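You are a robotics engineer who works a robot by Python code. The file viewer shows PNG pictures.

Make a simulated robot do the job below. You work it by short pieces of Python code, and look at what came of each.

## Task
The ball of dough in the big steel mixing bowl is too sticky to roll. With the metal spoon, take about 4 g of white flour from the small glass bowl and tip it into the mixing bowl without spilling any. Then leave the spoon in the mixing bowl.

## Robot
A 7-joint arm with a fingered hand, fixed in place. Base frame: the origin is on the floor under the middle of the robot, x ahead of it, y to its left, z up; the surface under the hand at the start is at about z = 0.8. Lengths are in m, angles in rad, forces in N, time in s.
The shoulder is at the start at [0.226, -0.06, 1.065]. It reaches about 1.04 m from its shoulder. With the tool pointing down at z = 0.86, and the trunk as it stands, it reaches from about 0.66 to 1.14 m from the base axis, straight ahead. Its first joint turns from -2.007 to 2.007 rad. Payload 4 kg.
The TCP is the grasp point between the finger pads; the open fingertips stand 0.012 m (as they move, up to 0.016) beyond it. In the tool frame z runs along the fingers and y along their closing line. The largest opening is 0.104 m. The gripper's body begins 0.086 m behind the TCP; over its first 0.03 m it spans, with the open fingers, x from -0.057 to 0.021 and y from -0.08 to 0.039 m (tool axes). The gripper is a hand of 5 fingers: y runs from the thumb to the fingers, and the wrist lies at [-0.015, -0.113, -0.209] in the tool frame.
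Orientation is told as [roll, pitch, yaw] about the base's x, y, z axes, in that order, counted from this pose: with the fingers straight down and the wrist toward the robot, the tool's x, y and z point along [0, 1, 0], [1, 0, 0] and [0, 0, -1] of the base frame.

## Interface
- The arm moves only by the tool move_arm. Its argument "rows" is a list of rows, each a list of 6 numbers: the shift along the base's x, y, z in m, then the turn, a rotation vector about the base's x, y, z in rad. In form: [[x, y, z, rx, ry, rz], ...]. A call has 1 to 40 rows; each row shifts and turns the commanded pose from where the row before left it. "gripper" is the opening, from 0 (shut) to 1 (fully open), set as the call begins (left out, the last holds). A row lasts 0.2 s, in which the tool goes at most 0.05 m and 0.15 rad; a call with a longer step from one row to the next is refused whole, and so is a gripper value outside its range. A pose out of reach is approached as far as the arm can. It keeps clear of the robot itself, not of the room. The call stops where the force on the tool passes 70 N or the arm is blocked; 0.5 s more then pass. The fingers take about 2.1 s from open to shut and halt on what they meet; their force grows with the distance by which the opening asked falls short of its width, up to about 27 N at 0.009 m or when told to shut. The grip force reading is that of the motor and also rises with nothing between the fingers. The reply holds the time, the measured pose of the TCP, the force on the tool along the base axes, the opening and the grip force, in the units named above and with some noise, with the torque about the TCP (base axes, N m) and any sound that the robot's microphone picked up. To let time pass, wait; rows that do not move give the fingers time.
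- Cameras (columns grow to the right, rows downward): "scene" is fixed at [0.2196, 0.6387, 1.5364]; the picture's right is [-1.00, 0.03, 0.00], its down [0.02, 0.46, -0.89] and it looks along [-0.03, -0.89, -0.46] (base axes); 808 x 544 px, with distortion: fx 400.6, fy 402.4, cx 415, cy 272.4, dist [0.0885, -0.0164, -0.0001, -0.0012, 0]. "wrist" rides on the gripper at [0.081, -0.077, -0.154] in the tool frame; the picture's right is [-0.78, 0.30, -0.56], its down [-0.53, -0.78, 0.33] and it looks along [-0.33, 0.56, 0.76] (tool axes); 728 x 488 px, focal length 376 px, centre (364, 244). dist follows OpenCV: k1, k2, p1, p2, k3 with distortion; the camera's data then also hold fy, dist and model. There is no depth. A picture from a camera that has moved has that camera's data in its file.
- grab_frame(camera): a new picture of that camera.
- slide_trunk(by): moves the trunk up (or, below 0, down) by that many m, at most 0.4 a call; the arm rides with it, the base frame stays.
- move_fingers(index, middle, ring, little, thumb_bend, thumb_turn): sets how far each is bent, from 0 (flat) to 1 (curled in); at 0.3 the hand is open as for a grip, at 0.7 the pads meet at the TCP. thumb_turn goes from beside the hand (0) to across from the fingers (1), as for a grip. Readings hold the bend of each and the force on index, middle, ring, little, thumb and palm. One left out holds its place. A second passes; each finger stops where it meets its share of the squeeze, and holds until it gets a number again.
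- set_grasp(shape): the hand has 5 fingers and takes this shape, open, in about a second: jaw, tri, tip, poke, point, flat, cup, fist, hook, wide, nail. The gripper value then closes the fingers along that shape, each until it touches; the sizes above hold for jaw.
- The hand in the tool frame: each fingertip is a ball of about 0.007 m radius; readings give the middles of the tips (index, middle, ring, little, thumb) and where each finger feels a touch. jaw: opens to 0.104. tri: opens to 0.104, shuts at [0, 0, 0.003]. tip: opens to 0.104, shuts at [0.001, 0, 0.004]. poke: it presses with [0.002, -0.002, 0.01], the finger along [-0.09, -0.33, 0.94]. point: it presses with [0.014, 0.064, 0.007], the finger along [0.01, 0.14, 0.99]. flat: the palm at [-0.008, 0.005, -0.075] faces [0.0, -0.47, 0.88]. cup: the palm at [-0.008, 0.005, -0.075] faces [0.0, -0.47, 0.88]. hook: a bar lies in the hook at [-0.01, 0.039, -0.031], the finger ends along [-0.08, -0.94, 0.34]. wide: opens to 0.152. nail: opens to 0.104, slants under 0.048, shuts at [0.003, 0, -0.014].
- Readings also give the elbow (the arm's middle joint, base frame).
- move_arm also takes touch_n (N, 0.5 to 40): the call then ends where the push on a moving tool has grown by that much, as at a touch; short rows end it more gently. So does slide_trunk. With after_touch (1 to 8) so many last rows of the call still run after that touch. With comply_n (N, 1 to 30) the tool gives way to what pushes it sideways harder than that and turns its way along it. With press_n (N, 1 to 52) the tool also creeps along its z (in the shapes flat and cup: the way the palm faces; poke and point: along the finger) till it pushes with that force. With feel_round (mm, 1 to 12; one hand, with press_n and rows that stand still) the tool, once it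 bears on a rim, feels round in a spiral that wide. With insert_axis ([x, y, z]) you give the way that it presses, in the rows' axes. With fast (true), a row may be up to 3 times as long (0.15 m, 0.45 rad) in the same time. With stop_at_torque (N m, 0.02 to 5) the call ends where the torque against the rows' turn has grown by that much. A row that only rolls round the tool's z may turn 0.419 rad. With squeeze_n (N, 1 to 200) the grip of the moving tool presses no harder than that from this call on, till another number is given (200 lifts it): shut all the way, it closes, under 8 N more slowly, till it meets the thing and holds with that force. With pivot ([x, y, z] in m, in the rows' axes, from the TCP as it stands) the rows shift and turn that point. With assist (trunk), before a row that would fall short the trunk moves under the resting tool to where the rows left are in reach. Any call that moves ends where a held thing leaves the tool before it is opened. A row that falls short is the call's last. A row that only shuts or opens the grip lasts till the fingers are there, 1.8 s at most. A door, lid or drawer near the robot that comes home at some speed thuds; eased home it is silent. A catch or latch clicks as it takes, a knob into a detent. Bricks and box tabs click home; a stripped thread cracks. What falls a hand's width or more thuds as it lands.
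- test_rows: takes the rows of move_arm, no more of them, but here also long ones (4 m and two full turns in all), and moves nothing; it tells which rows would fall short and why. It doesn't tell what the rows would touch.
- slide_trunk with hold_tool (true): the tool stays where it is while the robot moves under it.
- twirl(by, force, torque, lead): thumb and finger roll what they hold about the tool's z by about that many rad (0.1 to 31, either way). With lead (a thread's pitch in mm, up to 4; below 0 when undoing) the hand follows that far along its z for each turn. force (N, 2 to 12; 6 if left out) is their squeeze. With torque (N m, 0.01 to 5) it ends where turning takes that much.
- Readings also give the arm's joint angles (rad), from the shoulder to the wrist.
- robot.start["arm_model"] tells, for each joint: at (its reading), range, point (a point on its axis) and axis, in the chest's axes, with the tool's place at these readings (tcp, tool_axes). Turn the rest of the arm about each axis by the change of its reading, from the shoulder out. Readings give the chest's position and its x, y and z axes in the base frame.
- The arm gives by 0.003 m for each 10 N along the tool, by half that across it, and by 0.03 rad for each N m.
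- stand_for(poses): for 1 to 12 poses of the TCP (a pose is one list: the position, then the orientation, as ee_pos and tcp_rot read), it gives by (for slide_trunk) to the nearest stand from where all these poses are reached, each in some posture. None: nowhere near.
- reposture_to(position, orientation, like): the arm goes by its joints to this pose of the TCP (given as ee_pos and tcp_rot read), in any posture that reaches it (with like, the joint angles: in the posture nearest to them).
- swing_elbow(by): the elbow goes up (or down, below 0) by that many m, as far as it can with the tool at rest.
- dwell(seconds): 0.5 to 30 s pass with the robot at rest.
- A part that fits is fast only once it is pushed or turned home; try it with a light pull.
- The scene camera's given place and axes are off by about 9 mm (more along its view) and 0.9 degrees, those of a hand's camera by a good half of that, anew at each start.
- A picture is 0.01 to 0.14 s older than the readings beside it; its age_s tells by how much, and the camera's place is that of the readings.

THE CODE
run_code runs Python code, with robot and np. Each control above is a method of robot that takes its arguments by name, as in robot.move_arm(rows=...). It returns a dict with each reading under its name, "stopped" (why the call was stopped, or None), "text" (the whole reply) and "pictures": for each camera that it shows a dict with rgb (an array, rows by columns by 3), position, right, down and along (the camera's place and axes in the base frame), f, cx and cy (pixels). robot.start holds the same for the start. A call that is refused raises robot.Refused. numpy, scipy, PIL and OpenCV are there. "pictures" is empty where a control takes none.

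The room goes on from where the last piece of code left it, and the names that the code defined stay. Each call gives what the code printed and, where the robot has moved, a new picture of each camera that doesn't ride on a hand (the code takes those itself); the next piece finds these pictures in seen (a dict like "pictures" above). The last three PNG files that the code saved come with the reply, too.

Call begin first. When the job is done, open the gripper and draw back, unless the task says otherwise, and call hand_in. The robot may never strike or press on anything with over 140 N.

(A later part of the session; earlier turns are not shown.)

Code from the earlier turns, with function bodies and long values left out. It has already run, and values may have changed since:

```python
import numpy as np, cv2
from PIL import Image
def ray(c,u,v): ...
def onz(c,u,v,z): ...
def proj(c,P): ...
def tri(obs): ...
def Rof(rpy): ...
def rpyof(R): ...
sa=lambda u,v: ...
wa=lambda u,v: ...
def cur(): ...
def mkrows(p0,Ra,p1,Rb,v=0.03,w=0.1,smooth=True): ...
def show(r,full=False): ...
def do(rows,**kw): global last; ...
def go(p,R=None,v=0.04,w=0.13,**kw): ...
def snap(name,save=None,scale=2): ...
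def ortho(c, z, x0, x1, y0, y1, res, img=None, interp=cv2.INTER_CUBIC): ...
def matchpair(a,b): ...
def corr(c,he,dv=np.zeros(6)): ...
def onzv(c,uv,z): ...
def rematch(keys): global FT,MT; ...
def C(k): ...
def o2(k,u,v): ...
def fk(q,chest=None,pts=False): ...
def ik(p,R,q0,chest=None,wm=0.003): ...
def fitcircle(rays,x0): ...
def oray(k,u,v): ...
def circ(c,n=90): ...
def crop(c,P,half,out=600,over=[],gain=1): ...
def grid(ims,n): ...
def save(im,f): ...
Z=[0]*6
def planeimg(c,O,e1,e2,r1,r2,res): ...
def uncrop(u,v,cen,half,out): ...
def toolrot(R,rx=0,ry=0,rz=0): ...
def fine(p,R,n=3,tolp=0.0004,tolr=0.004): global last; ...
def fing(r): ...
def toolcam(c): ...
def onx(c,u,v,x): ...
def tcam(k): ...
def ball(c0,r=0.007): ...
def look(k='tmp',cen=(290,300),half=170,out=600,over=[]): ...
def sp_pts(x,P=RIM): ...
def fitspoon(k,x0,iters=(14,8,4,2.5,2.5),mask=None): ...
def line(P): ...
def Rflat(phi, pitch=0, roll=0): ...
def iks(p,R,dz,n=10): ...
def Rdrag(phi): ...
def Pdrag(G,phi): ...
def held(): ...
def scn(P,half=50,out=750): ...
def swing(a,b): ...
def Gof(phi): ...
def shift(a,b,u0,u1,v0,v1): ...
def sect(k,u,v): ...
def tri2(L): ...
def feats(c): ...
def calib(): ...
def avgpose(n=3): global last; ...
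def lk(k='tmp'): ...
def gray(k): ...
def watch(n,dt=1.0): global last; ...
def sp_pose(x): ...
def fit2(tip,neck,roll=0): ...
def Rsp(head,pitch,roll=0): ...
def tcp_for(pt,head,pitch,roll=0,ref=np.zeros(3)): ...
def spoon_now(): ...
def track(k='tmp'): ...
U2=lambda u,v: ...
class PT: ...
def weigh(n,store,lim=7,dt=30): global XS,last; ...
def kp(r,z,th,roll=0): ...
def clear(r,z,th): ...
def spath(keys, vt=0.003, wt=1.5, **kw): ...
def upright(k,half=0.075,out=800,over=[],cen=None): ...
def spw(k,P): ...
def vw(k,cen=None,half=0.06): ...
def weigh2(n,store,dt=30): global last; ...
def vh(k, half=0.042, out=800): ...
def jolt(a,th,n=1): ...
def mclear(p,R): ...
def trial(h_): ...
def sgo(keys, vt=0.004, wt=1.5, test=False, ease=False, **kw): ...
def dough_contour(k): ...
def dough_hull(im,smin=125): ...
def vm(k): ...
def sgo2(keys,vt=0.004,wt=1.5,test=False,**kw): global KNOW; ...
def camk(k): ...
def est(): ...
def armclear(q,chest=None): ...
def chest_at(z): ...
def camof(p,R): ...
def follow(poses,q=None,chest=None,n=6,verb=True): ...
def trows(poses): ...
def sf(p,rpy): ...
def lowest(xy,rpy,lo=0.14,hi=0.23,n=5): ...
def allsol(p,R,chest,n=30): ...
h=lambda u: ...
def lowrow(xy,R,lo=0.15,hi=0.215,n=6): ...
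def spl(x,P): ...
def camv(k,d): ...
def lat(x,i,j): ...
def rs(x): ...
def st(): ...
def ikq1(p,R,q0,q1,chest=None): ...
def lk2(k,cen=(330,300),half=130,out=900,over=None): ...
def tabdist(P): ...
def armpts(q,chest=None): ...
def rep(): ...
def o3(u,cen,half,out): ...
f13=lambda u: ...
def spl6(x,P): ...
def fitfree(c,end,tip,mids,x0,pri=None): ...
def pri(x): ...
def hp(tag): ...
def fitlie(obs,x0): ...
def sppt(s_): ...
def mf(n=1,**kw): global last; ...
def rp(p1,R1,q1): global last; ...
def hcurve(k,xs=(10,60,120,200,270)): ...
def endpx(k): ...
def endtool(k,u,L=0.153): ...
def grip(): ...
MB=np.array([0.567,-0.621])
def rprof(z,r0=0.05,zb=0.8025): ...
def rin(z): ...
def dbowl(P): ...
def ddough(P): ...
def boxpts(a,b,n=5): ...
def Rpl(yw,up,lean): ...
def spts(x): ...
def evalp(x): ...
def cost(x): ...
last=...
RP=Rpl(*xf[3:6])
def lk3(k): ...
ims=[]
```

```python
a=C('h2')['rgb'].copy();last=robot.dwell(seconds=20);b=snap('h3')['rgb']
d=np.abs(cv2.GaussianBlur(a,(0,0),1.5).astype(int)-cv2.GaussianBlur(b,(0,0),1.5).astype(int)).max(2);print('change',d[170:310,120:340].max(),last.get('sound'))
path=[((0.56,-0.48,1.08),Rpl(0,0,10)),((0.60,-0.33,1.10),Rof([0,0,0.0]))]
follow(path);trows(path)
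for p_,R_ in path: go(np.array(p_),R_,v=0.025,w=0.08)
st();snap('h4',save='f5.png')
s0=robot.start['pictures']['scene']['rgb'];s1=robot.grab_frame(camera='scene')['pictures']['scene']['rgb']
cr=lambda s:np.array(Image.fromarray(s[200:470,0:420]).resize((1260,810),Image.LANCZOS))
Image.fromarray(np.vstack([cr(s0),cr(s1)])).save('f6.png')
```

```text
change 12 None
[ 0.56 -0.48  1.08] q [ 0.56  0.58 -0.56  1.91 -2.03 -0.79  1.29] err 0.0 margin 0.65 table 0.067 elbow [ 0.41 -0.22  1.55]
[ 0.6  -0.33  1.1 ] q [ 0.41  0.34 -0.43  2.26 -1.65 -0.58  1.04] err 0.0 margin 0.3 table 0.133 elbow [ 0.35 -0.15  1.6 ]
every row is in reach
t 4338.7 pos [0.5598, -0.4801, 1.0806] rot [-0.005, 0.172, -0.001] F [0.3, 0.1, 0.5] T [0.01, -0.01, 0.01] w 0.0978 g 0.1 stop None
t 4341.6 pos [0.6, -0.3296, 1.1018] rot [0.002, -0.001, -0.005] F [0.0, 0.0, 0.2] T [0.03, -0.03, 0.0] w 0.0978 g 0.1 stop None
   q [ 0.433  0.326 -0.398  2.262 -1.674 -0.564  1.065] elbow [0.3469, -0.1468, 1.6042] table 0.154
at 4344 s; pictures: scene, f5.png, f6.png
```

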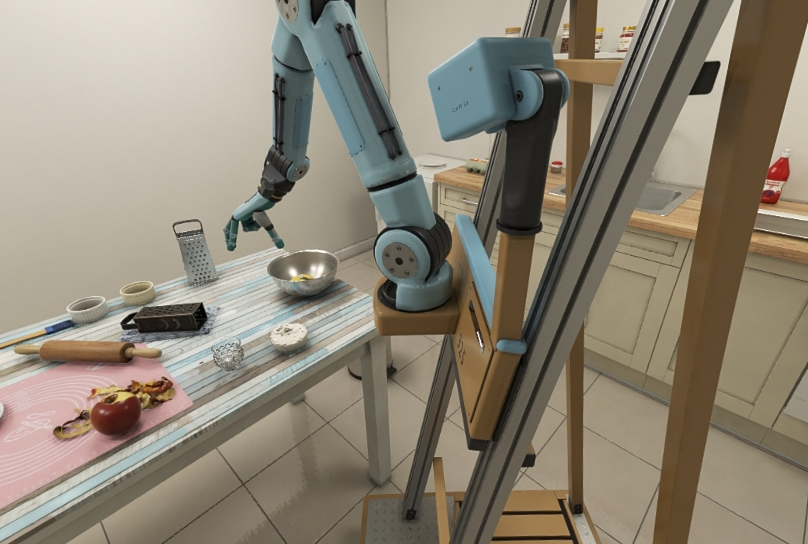

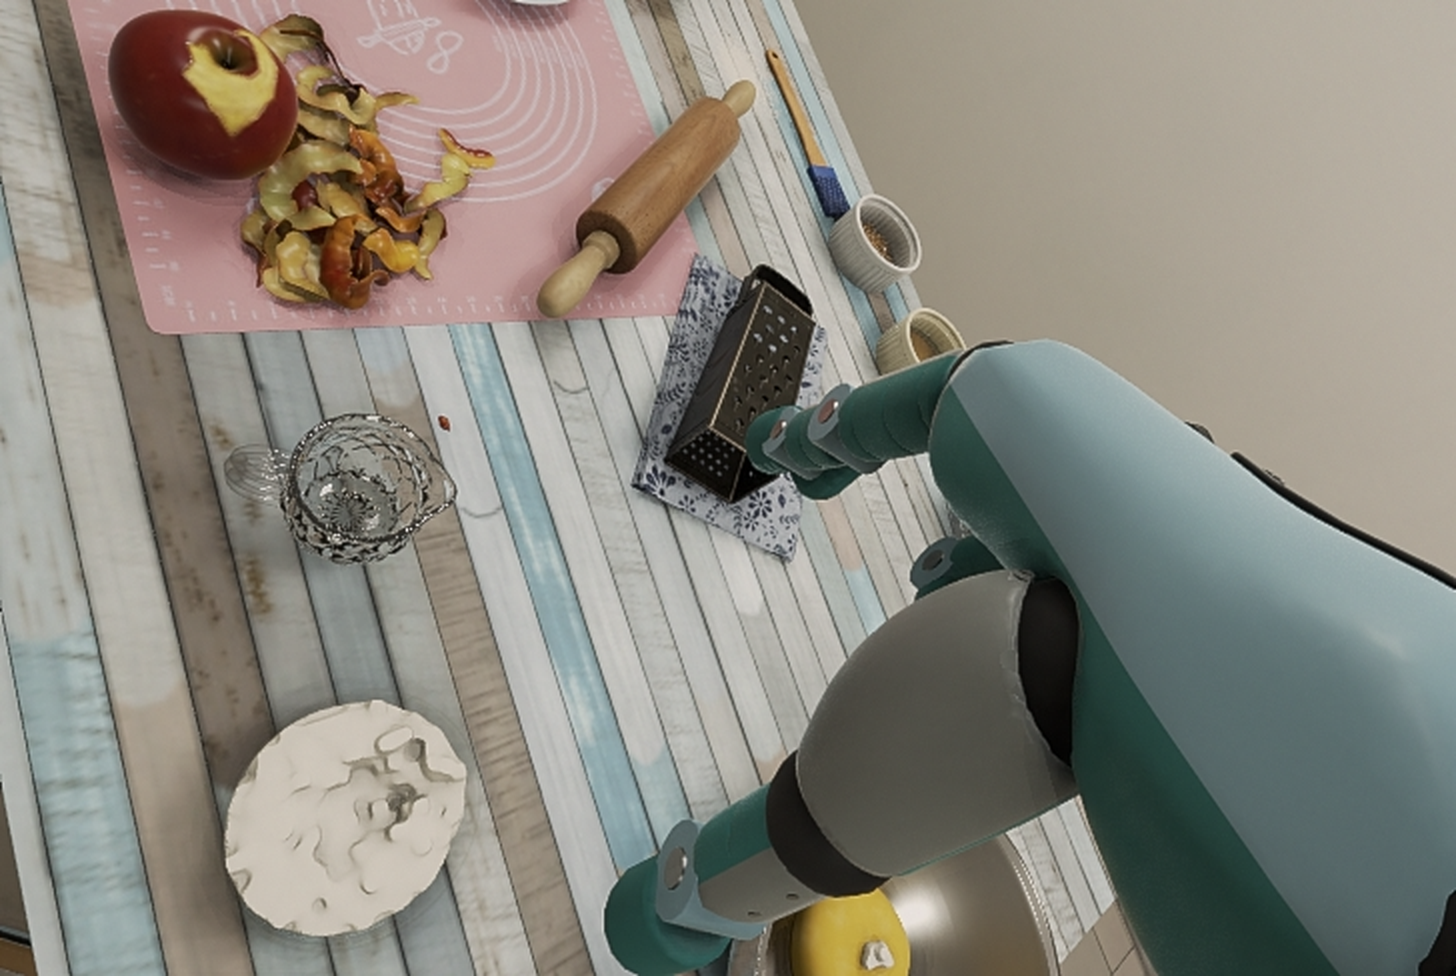

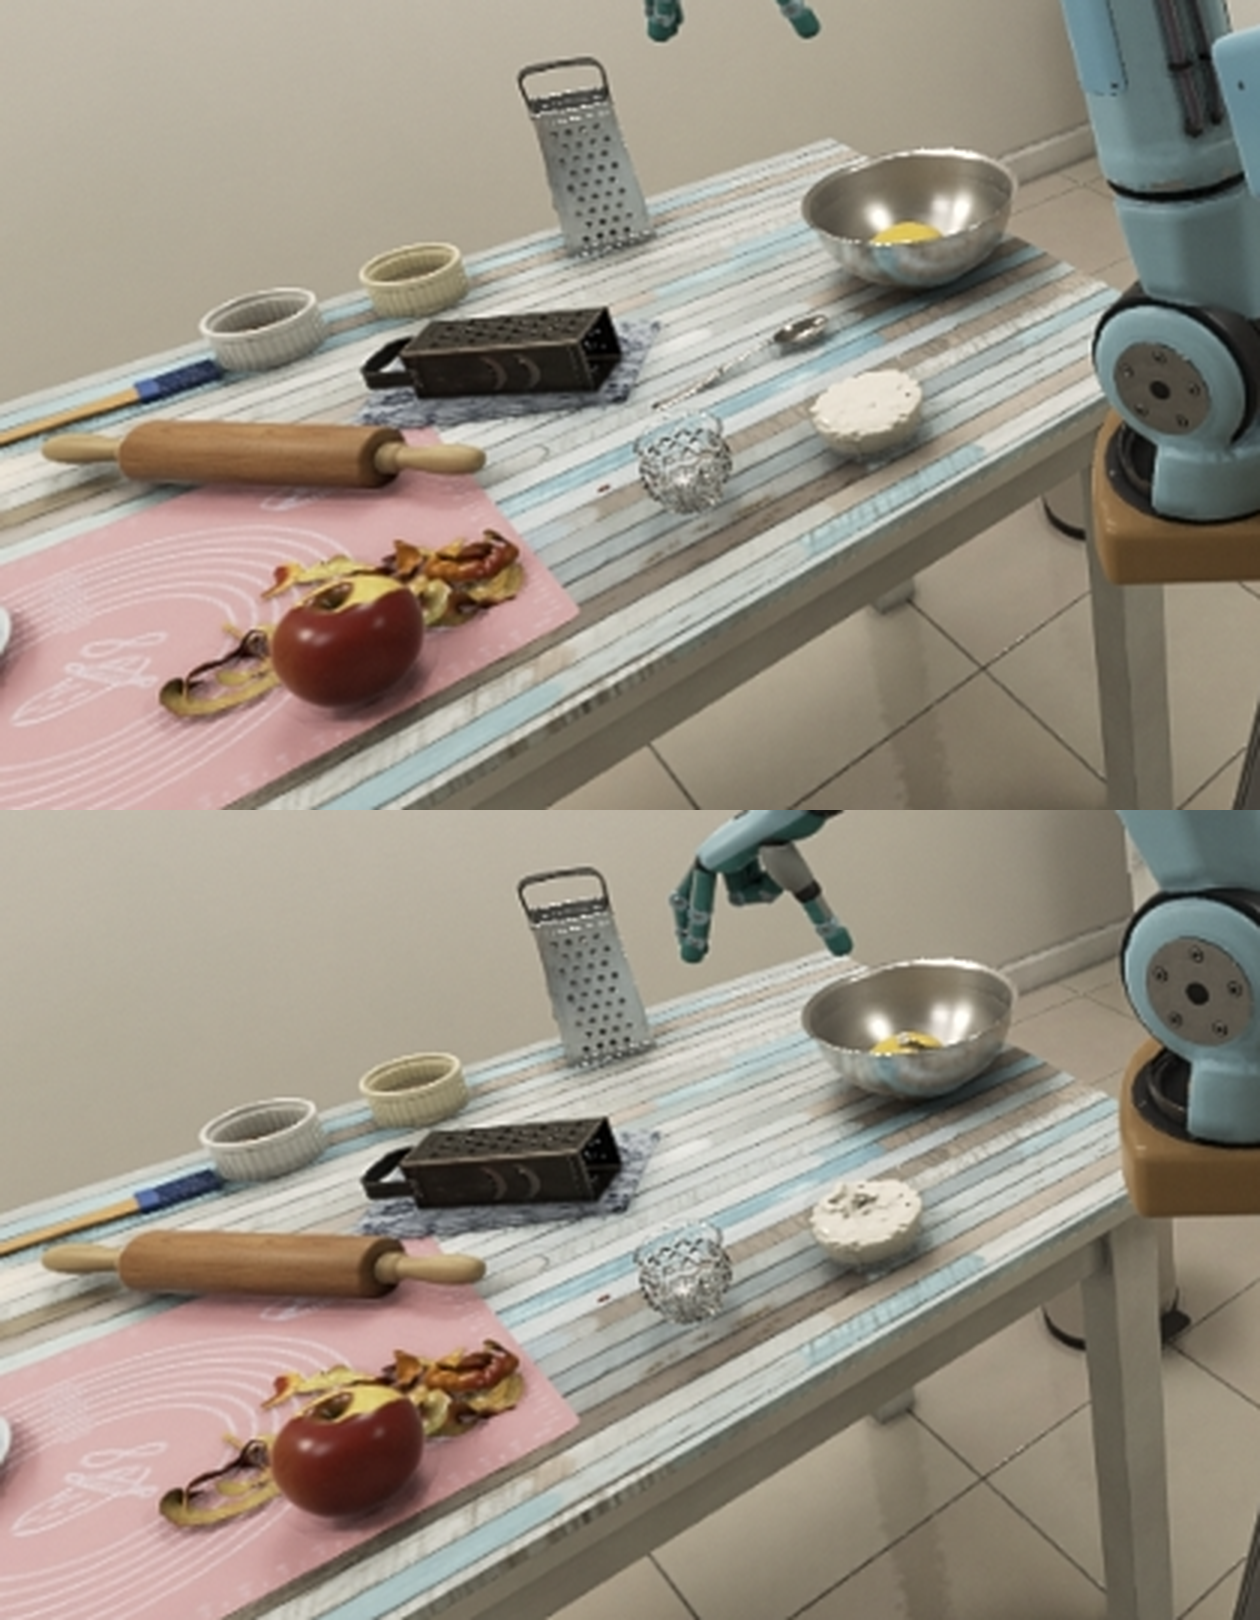

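Request:
hand_in()

```text
Handed in.
```

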